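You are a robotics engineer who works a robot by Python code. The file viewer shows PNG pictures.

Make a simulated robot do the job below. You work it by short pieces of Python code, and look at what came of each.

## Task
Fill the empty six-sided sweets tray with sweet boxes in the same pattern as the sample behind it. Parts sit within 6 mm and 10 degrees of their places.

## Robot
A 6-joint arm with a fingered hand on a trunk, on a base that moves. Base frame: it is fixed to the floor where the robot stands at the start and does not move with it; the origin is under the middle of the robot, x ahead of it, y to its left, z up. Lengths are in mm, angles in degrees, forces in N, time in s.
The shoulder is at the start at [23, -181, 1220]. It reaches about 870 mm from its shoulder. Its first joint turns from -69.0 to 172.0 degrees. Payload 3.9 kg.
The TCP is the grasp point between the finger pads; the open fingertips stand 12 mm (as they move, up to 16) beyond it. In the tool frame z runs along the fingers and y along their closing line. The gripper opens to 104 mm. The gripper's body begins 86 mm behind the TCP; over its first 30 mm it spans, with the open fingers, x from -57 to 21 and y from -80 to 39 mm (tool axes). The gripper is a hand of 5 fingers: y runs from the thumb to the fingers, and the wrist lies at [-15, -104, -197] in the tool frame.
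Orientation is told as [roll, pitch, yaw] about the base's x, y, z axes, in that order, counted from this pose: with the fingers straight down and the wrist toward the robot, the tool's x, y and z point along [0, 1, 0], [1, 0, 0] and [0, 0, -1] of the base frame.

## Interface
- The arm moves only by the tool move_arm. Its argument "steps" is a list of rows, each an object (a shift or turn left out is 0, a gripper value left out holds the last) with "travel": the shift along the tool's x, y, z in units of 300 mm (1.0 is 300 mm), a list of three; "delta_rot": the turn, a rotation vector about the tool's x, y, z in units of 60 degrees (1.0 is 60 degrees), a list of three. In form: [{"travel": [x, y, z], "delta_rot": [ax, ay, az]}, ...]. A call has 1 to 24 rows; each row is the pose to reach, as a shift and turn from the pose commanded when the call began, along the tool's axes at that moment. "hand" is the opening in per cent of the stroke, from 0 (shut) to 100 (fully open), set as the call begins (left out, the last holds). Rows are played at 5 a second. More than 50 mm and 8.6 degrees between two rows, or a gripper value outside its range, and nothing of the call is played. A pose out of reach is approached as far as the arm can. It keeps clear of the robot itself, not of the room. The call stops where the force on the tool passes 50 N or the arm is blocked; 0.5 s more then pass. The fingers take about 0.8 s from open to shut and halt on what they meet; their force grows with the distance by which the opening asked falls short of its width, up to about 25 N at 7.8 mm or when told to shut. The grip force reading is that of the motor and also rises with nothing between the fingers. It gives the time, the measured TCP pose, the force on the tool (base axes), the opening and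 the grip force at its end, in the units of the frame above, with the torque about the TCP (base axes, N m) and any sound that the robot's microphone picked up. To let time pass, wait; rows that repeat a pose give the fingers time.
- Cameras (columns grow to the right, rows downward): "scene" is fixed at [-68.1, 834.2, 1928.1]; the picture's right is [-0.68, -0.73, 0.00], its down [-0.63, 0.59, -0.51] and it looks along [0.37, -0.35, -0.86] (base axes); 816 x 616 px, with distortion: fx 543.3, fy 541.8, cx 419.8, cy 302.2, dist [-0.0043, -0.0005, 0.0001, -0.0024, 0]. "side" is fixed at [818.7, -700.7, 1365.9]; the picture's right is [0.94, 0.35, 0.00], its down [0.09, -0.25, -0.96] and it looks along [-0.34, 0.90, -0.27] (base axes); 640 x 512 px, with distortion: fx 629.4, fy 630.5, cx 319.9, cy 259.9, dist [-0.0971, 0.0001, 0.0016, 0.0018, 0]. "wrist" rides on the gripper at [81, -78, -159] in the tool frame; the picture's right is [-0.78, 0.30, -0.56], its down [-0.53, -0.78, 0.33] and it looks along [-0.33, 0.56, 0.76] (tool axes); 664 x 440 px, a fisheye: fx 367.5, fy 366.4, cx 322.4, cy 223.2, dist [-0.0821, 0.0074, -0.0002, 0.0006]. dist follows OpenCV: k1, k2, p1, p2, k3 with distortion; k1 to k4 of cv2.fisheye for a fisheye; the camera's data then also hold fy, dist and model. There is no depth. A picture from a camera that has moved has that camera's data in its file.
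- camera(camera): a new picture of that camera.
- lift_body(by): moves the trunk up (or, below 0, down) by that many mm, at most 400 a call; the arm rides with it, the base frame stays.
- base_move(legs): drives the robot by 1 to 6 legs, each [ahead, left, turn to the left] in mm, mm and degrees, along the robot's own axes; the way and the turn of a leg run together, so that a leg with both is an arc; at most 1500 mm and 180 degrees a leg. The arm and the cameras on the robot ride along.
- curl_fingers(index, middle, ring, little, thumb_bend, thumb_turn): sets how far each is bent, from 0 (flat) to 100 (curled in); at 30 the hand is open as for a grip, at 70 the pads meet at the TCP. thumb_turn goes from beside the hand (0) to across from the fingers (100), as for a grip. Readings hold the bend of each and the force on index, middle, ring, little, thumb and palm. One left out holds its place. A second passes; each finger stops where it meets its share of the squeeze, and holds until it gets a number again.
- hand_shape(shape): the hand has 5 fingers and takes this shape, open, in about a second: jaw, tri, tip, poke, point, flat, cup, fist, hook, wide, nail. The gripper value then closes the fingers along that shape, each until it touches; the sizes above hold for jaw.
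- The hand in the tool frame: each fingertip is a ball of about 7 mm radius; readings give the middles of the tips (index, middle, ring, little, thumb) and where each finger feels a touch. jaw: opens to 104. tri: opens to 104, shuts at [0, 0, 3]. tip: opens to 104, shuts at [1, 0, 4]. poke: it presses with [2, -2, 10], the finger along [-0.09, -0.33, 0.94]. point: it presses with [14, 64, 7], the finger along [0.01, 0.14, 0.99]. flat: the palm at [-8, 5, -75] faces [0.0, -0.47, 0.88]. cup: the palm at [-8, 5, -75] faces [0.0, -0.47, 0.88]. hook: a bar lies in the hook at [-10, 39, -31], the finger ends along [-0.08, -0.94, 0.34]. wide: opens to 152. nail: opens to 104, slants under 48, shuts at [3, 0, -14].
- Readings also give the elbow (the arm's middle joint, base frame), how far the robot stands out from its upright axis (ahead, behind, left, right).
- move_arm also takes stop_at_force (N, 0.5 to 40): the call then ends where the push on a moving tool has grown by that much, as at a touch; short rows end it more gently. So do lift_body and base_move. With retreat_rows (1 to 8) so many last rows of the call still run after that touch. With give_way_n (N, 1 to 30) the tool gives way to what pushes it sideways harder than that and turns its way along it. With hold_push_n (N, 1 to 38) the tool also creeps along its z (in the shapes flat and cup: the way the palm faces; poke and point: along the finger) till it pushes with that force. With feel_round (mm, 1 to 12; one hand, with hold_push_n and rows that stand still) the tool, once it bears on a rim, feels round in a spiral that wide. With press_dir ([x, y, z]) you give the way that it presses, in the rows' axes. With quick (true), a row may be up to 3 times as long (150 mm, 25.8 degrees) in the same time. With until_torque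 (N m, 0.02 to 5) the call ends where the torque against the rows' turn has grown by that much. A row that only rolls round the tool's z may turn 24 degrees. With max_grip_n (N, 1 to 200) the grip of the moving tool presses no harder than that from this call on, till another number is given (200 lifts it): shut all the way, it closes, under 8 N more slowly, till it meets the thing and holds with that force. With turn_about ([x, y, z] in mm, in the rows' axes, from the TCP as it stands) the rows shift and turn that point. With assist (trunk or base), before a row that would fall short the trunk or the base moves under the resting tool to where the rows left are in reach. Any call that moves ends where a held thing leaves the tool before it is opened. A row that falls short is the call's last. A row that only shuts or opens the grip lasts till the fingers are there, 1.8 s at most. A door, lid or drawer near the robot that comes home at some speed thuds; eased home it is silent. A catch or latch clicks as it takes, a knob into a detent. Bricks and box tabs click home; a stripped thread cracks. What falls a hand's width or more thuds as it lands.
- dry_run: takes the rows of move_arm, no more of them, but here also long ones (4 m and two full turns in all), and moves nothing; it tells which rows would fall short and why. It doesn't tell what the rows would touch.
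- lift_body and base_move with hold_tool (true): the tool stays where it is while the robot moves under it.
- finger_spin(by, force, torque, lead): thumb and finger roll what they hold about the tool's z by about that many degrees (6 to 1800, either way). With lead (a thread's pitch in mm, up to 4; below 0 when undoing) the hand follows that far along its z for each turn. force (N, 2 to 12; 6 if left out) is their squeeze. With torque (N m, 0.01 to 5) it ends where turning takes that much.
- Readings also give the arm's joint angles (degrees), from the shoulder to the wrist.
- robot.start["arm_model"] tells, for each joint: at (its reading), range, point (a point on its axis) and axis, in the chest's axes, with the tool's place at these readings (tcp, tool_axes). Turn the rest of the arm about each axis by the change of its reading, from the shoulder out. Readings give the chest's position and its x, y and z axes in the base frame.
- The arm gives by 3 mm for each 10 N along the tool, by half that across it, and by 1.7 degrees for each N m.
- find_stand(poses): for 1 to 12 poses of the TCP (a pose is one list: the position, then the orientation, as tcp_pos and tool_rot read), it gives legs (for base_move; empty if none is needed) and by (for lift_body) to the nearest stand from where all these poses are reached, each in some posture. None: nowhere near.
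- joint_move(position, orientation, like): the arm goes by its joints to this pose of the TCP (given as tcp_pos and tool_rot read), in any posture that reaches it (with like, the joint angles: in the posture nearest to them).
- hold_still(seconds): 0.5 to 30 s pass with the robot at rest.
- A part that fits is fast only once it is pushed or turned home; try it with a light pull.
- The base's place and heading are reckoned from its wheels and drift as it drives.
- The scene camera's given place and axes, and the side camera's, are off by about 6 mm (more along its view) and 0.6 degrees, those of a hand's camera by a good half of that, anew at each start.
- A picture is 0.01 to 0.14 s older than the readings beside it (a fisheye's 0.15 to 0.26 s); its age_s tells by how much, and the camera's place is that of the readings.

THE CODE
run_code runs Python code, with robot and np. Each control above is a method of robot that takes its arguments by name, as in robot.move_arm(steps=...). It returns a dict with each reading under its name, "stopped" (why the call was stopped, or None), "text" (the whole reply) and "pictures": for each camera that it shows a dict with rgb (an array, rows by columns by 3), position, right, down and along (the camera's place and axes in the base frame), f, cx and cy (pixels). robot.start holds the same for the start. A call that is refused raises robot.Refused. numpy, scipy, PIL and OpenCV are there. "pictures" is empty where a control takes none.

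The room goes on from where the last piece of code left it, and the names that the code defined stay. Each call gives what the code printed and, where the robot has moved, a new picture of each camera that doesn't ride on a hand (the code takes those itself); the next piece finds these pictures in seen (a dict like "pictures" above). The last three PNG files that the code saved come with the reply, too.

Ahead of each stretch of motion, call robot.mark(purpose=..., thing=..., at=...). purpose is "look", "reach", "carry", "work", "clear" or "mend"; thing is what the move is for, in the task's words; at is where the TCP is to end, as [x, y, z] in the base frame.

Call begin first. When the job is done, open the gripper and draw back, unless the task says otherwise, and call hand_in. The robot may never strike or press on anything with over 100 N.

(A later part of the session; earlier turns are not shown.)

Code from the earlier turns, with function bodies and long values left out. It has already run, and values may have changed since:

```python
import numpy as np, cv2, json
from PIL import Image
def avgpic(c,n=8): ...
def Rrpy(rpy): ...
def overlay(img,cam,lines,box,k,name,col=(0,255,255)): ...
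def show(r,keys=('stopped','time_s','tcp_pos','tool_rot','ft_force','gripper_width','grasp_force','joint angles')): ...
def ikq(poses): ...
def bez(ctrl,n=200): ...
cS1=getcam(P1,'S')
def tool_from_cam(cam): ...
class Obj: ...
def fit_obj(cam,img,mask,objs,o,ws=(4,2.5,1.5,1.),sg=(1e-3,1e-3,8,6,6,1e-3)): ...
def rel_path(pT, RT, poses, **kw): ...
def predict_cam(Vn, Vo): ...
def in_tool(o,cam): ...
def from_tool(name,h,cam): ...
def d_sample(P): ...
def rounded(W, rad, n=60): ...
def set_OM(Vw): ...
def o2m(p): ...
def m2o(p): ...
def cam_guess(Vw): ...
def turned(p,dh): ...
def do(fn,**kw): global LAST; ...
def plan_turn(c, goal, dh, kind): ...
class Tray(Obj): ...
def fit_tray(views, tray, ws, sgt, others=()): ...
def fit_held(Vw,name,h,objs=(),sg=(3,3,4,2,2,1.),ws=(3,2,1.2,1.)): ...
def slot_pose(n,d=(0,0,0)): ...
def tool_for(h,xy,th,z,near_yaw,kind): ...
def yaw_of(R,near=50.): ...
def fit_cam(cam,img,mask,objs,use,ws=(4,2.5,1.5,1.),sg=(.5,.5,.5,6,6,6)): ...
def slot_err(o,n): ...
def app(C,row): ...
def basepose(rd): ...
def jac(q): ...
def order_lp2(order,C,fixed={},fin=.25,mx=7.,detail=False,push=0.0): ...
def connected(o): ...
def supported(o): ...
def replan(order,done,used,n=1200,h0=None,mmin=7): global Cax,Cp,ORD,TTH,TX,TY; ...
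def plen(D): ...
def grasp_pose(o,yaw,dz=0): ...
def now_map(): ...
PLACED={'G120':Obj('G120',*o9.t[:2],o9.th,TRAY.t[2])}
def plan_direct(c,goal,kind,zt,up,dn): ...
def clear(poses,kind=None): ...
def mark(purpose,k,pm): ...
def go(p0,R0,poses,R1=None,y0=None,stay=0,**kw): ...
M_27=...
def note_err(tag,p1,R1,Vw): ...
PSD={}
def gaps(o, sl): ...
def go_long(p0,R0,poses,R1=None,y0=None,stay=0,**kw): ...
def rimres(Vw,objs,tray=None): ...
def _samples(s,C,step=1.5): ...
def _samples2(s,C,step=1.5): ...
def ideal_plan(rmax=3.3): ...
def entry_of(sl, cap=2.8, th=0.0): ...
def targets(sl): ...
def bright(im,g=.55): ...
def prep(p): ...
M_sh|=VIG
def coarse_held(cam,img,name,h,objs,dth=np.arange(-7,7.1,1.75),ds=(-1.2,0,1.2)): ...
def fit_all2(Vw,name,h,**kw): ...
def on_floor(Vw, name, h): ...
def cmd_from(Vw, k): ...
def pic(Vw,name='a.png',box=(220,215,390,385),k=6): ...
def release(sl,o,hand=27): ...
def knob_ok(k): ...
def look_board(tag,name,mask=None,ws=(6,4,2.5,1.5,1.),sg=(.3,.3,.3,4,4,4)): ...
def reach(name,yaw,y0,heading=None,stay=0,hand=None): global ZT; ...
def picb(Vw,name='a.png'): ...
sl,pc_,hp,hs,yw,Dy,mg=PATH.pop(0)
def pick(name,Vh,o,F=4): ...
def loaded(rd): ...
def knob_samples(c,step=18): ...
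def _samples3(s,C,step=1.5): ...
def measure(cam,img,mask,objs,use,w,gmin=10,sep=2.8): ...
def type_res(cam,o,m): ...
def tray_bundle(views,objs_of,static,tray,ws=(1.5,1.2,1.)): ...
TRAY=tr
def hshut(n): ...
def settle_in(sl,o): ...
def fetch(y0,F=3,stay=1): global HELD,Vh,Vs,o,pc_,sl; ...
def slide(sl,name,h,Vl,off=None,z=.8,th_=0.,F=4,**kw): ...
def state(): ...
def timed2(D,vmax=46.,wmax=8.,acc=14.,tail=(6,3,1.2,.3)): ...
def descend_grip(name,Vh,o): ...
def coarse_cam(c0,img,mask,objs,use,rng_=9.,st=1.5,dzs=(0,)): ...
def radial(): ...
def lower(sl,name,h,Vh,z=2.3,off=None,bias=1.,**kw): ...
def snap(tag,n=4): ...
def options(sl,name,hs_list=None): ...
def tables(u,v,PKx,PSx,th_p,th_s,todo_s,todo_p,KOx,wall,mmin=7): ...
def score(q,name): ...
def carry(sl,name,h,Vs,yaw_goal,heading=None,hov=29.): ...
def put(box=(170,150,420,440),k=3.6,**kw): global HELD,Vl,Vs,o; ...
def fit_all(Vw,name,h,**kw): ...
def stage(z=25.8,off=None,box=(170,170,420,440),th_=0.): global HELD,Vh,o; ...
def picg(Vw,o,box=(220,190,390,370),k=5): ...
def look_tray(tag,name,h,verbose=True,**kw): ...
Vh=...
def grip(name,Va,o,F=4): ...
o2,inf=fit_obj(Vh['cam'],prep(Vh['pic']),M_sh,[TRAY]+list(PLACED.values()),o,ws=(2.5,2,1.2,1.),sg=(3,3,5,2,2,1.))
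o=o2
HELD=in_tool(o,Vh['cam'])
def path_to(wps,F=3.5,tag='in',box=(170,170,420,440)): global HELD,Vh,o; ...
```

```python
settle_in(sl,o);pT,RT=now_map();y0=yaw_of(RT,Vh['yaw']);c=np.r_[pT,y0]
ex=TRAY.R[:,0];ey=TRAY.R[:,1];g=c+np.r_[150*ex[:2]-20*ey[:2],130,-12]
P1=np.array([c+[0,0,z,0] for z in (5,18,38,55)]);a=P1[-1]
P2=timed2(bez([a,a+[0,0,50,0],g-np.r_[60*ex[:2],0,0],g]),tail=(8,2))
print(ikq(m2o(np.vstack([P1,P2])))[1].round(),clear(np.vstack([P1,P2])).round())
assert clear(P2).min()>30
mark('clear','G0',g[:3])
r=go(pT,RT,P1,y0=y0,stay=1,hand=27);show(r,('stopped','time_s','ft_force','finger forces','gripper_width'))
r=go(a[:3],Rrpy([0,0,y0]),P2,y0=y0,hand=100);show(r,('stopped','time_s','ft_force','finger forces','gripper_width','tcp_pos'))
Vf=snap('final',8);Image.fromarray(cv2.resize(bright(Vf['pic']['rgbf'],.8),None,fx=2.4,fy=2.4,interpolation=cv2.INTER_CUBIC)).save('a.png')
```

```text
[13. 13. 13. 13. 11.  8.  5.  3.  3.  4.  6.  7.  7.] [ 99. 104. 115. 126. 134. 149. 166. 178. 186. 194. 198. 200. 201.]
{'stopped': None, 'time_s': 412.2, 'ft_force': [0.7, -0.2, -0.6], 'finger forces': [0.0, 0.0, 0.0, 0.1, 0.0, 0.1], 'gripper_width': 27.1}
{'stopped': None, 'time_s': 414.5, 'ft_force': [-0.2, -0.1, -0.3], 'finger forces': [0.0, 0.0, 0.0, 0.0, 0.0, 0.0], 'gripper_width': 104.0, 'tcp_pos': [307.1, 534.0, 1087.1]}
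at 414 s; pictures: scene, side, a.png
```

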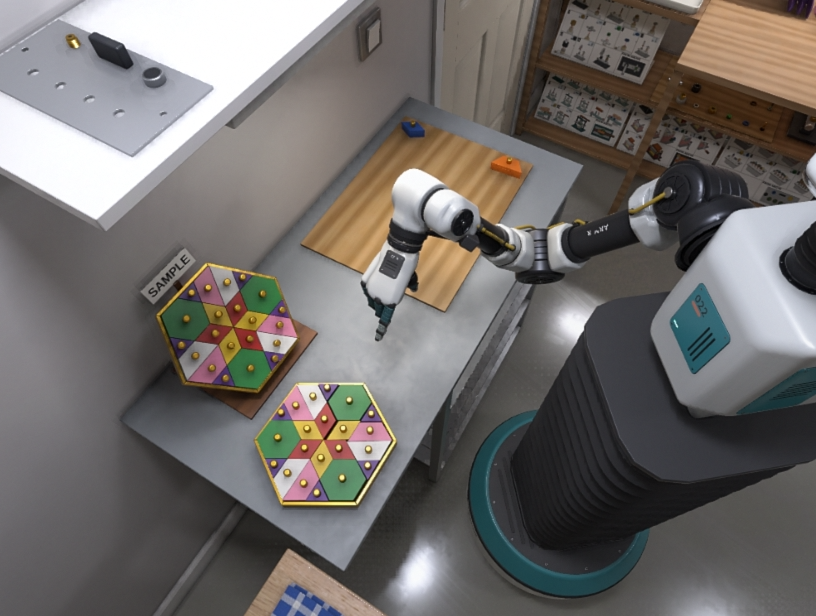

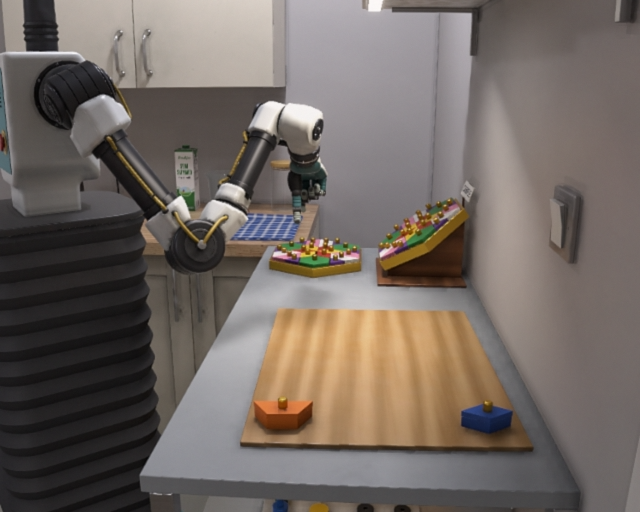

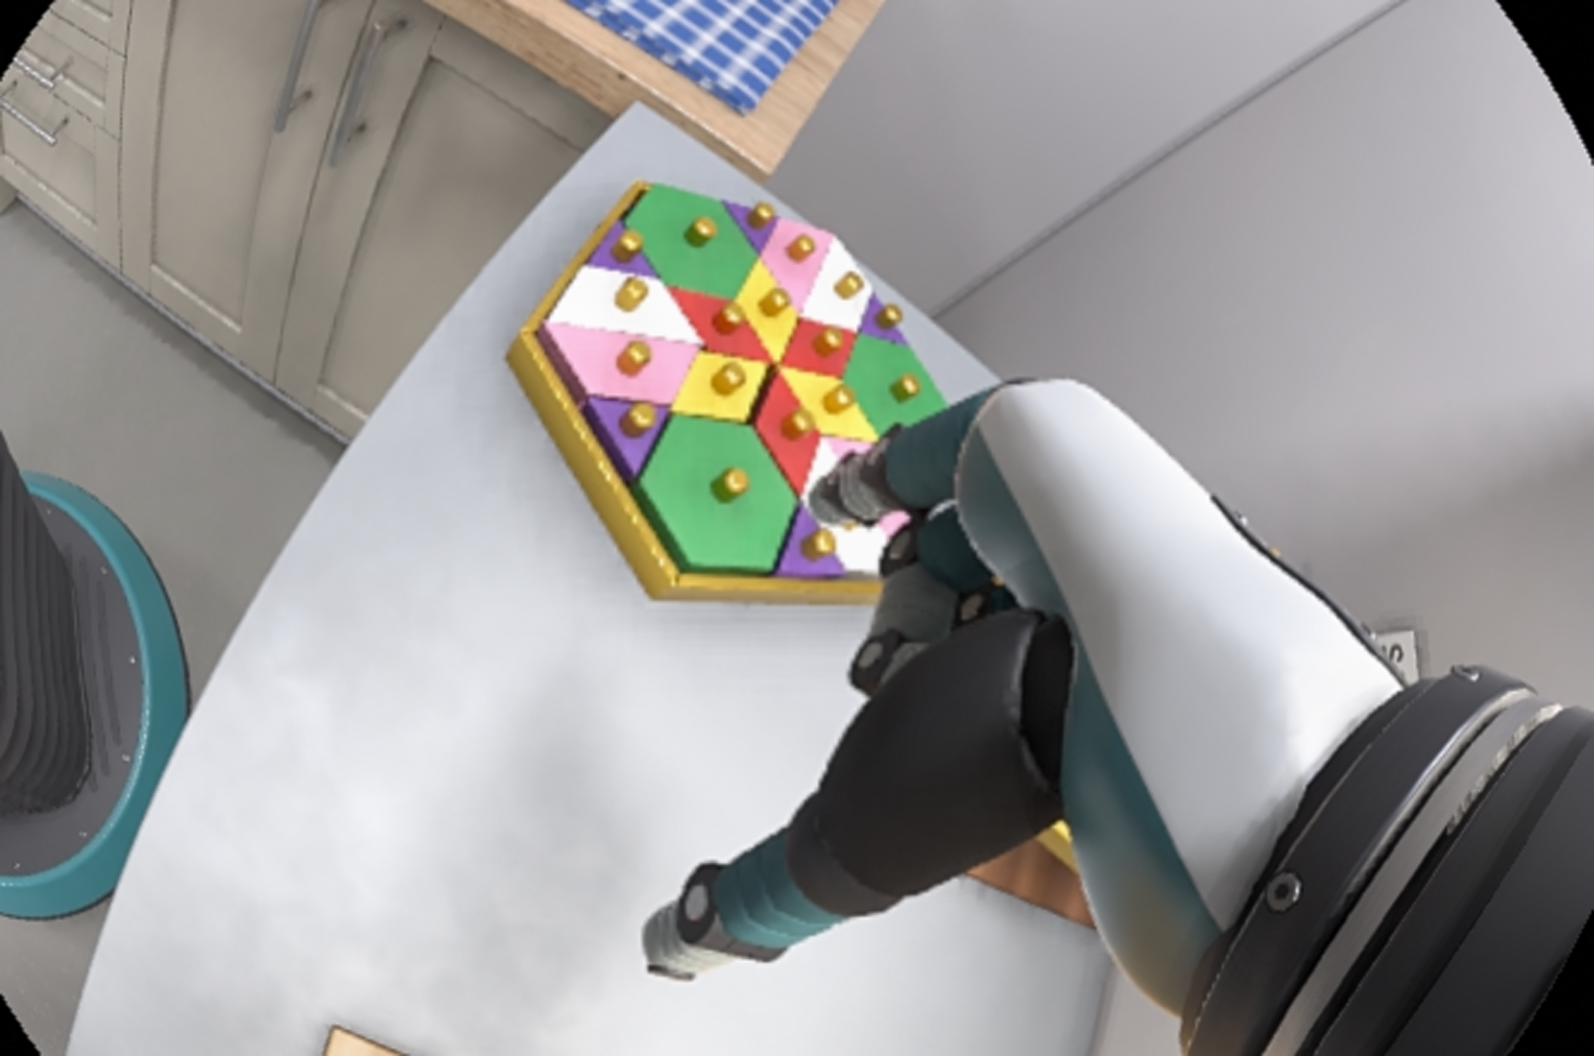

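```python
M=M_27.copy()
yy,xx=np.mgrid[:M.shape[0],:M.shape[1]];M=M&~((xx>328)&(yy>170)&(yy<300))&(yy<275)
for n in PLACED: PSD[n]=1.
cam,D,x,sd,q=fit_all(Vf,None,None,mask=M,sgc=(.4,.4,.4,4,4,4),ws=(4,2.5,1.5,1.2,1.));print('score',round(Vf['score'],2),x[:6].round(1),q['#'])
for n in PLACED:
    e=slot_err(D[n],n);print(n,e[:3].round(1),'dist',round(np.hypot(*e[:2]),1),q.get(n))
sc=avgpic('scene',8);b=bright(sc['rgbf'],.85);box=(140,245,420,520)
ln=[Obj(n,*slot_pose(n,[0,0,0])[0],slot_pose(n,[0,0,0])[1],TRAY.t[2]).lines()[0] for n in PLACED]
Image.fromarray(np.hstack([overlay(b,cS1,[],box,3.4,None),overlay(b,cS1,ln+TRAY.lines()[:2],box,3.4,None)])).save('a.png')
Vf['cam']=cam;bw=bright(Vf['pic']['rgbf'],.8);Image.fromarray(overlay(bw,cam,ln+TRAY.lines()[:2],(200,60,410,265),5,None,(0,0,255))).save('b.png')
```

```text
score 0.83 [-0.  -0.3  0.1 -0.7 -1.5 -0.3] (310, 0.81)
G120 [-1.2  0.3 -0.1] dist 1.2 (45, 0.87)
T150 [-0.4  1.2  0.5] dist 1.2 (24, 0.75)
T90 [-1.6  1.   0.7] dist 1.8 None
W180 [-2.2  1.3 -0.6] dist 2.6 (32, 0.94)
P180 [-2.1  1.7  1.1] dist 2.7 (43, 0.7)
T210 [-2.5  2.6  0.7] dist 3.6 (25, 0.68)
R150 [-3.1  1.6  0.6] dist 3.5 (13, 0.69)
Y90 [-2.7  0.8  0.6] dist 2.8 (15, 0.8)
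P60 [-0.7  0.2  3.8] dist 0.8 (29, 0.34)
W60 [-3.   1.2 -1.9] dist 3.2 (36, 0.67)
Y210 [-2.5  1.5  0. ] dist 3.0 (13, 0.69)
G240 [-1.6  2.7  0.3] dist 3.1 (65, 0.91)
T270 [-3.1 -0.6  0.2] dist 3.1 (40, 0.85)
R270 [-2.9  2.3  0.4] dist 3.7 (13, 1.0)
W300 [-4.3 -0.   1.9] dist 4.3 (38, 0.95)
P300 [-3.8 -1.2  1.6] dist 4.0 (42, 0.98)
T330 [-2.5 -1.8  0.2] dist 3.1 (39, 0.92)
T30 [-1.9  3.6 -0.1] dist 4.1 (15, 0.6)
Y330 [-0.8 -2.2  1. ] dist 2.3 (28, 0.93)
R30 [-2.5  2.   0.2] dist 3.2 (38, 0.89)
G0 [-1.2  0.6  0.4] dist 1.3 (84, 0.94)
at 414 s; pictures: a.png, b.png
```

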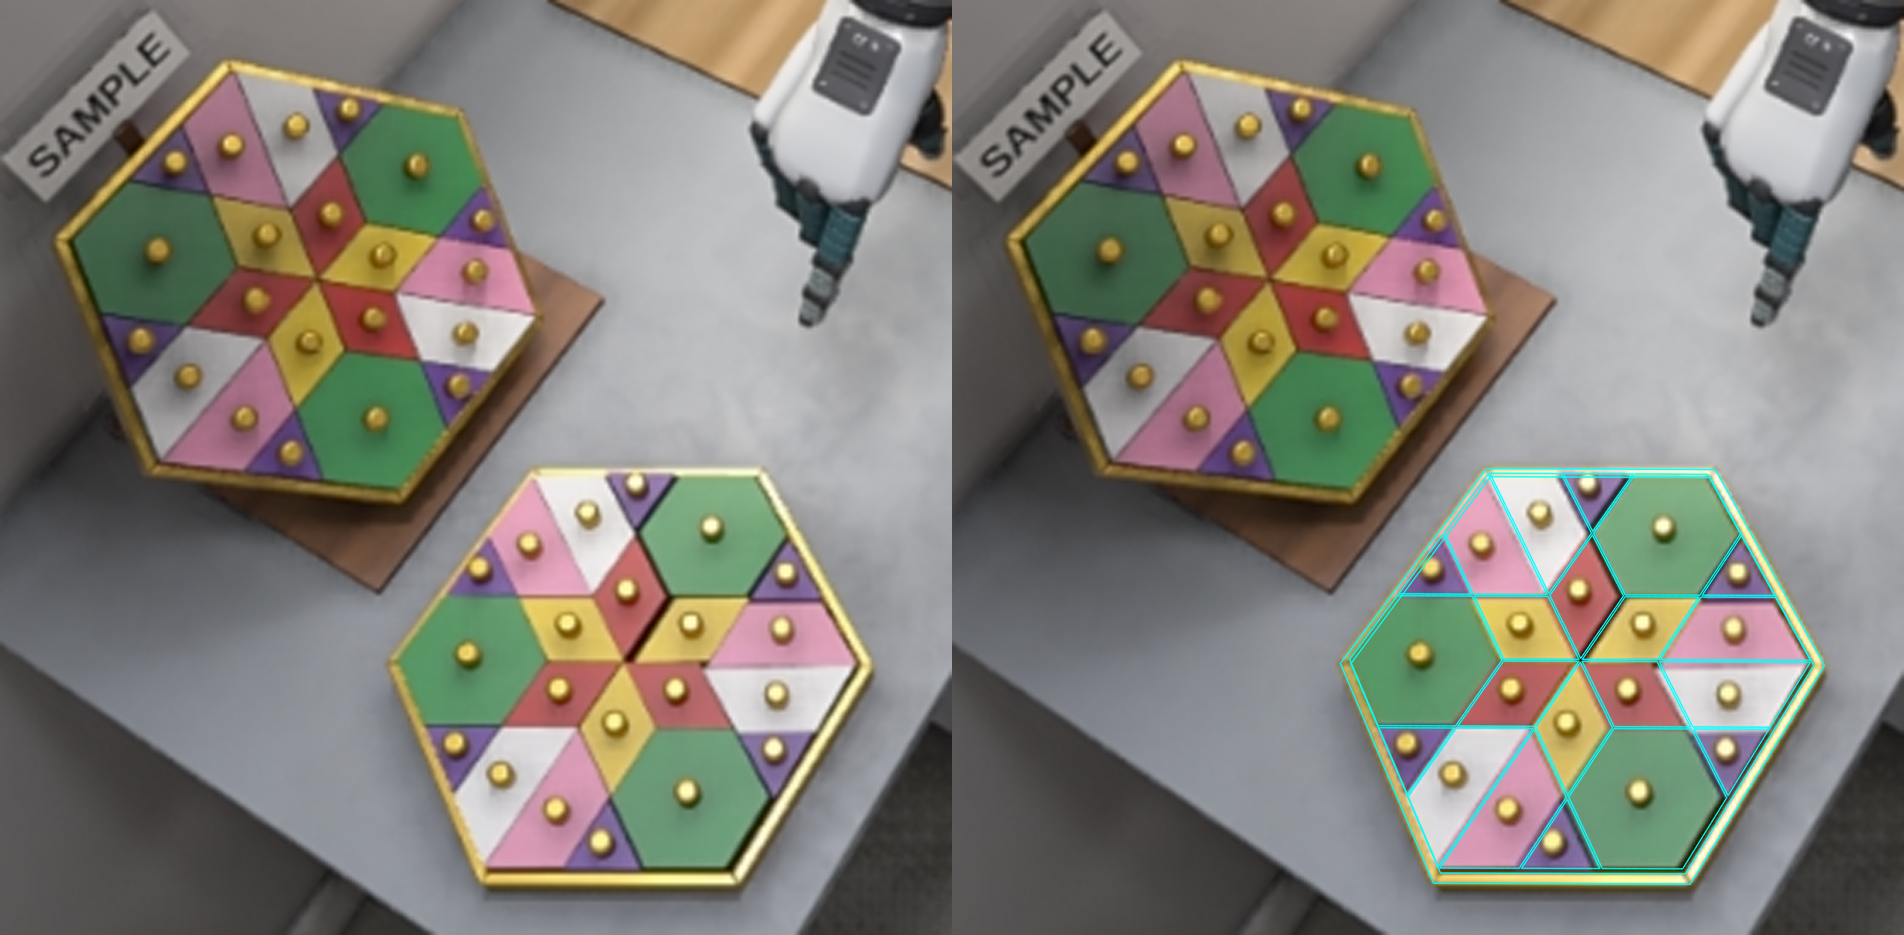

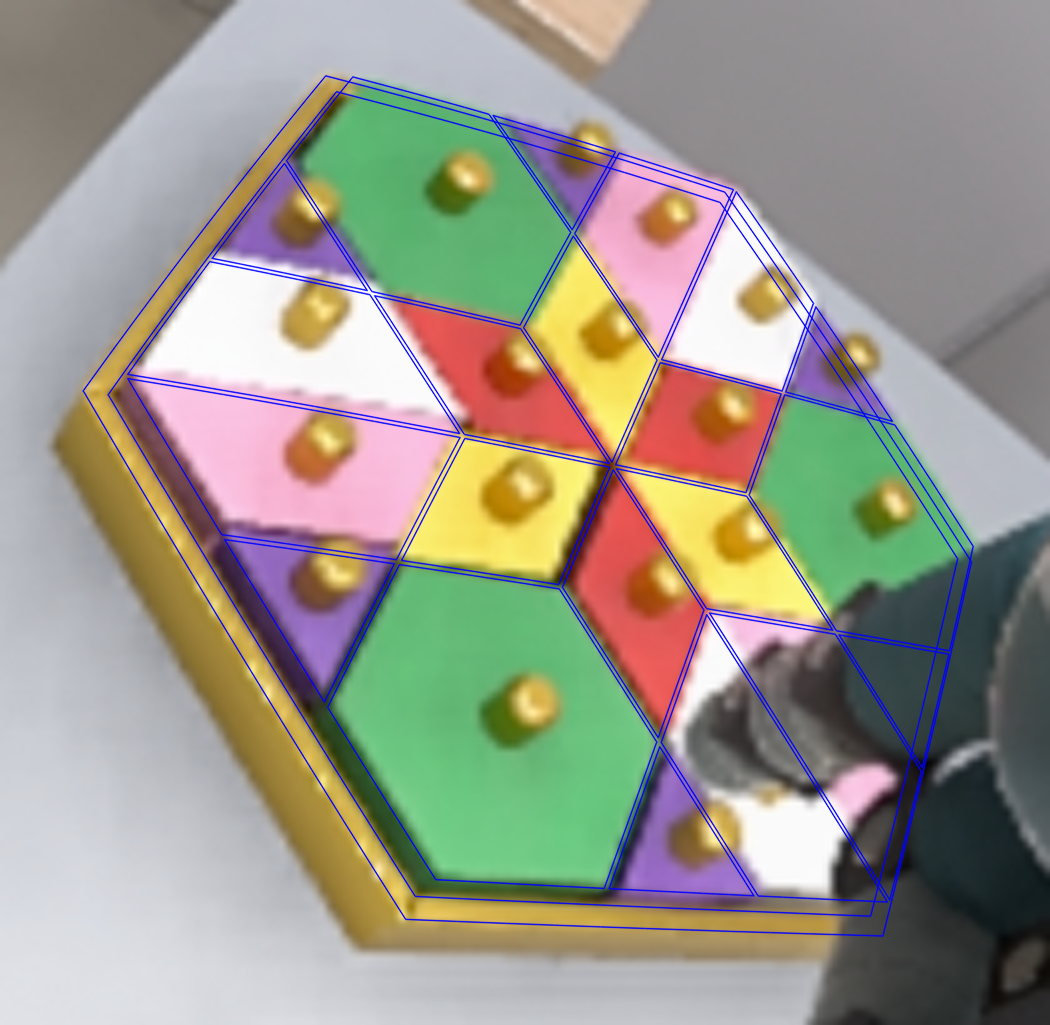

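Request:
hand_in()

```text
Handed in.
```

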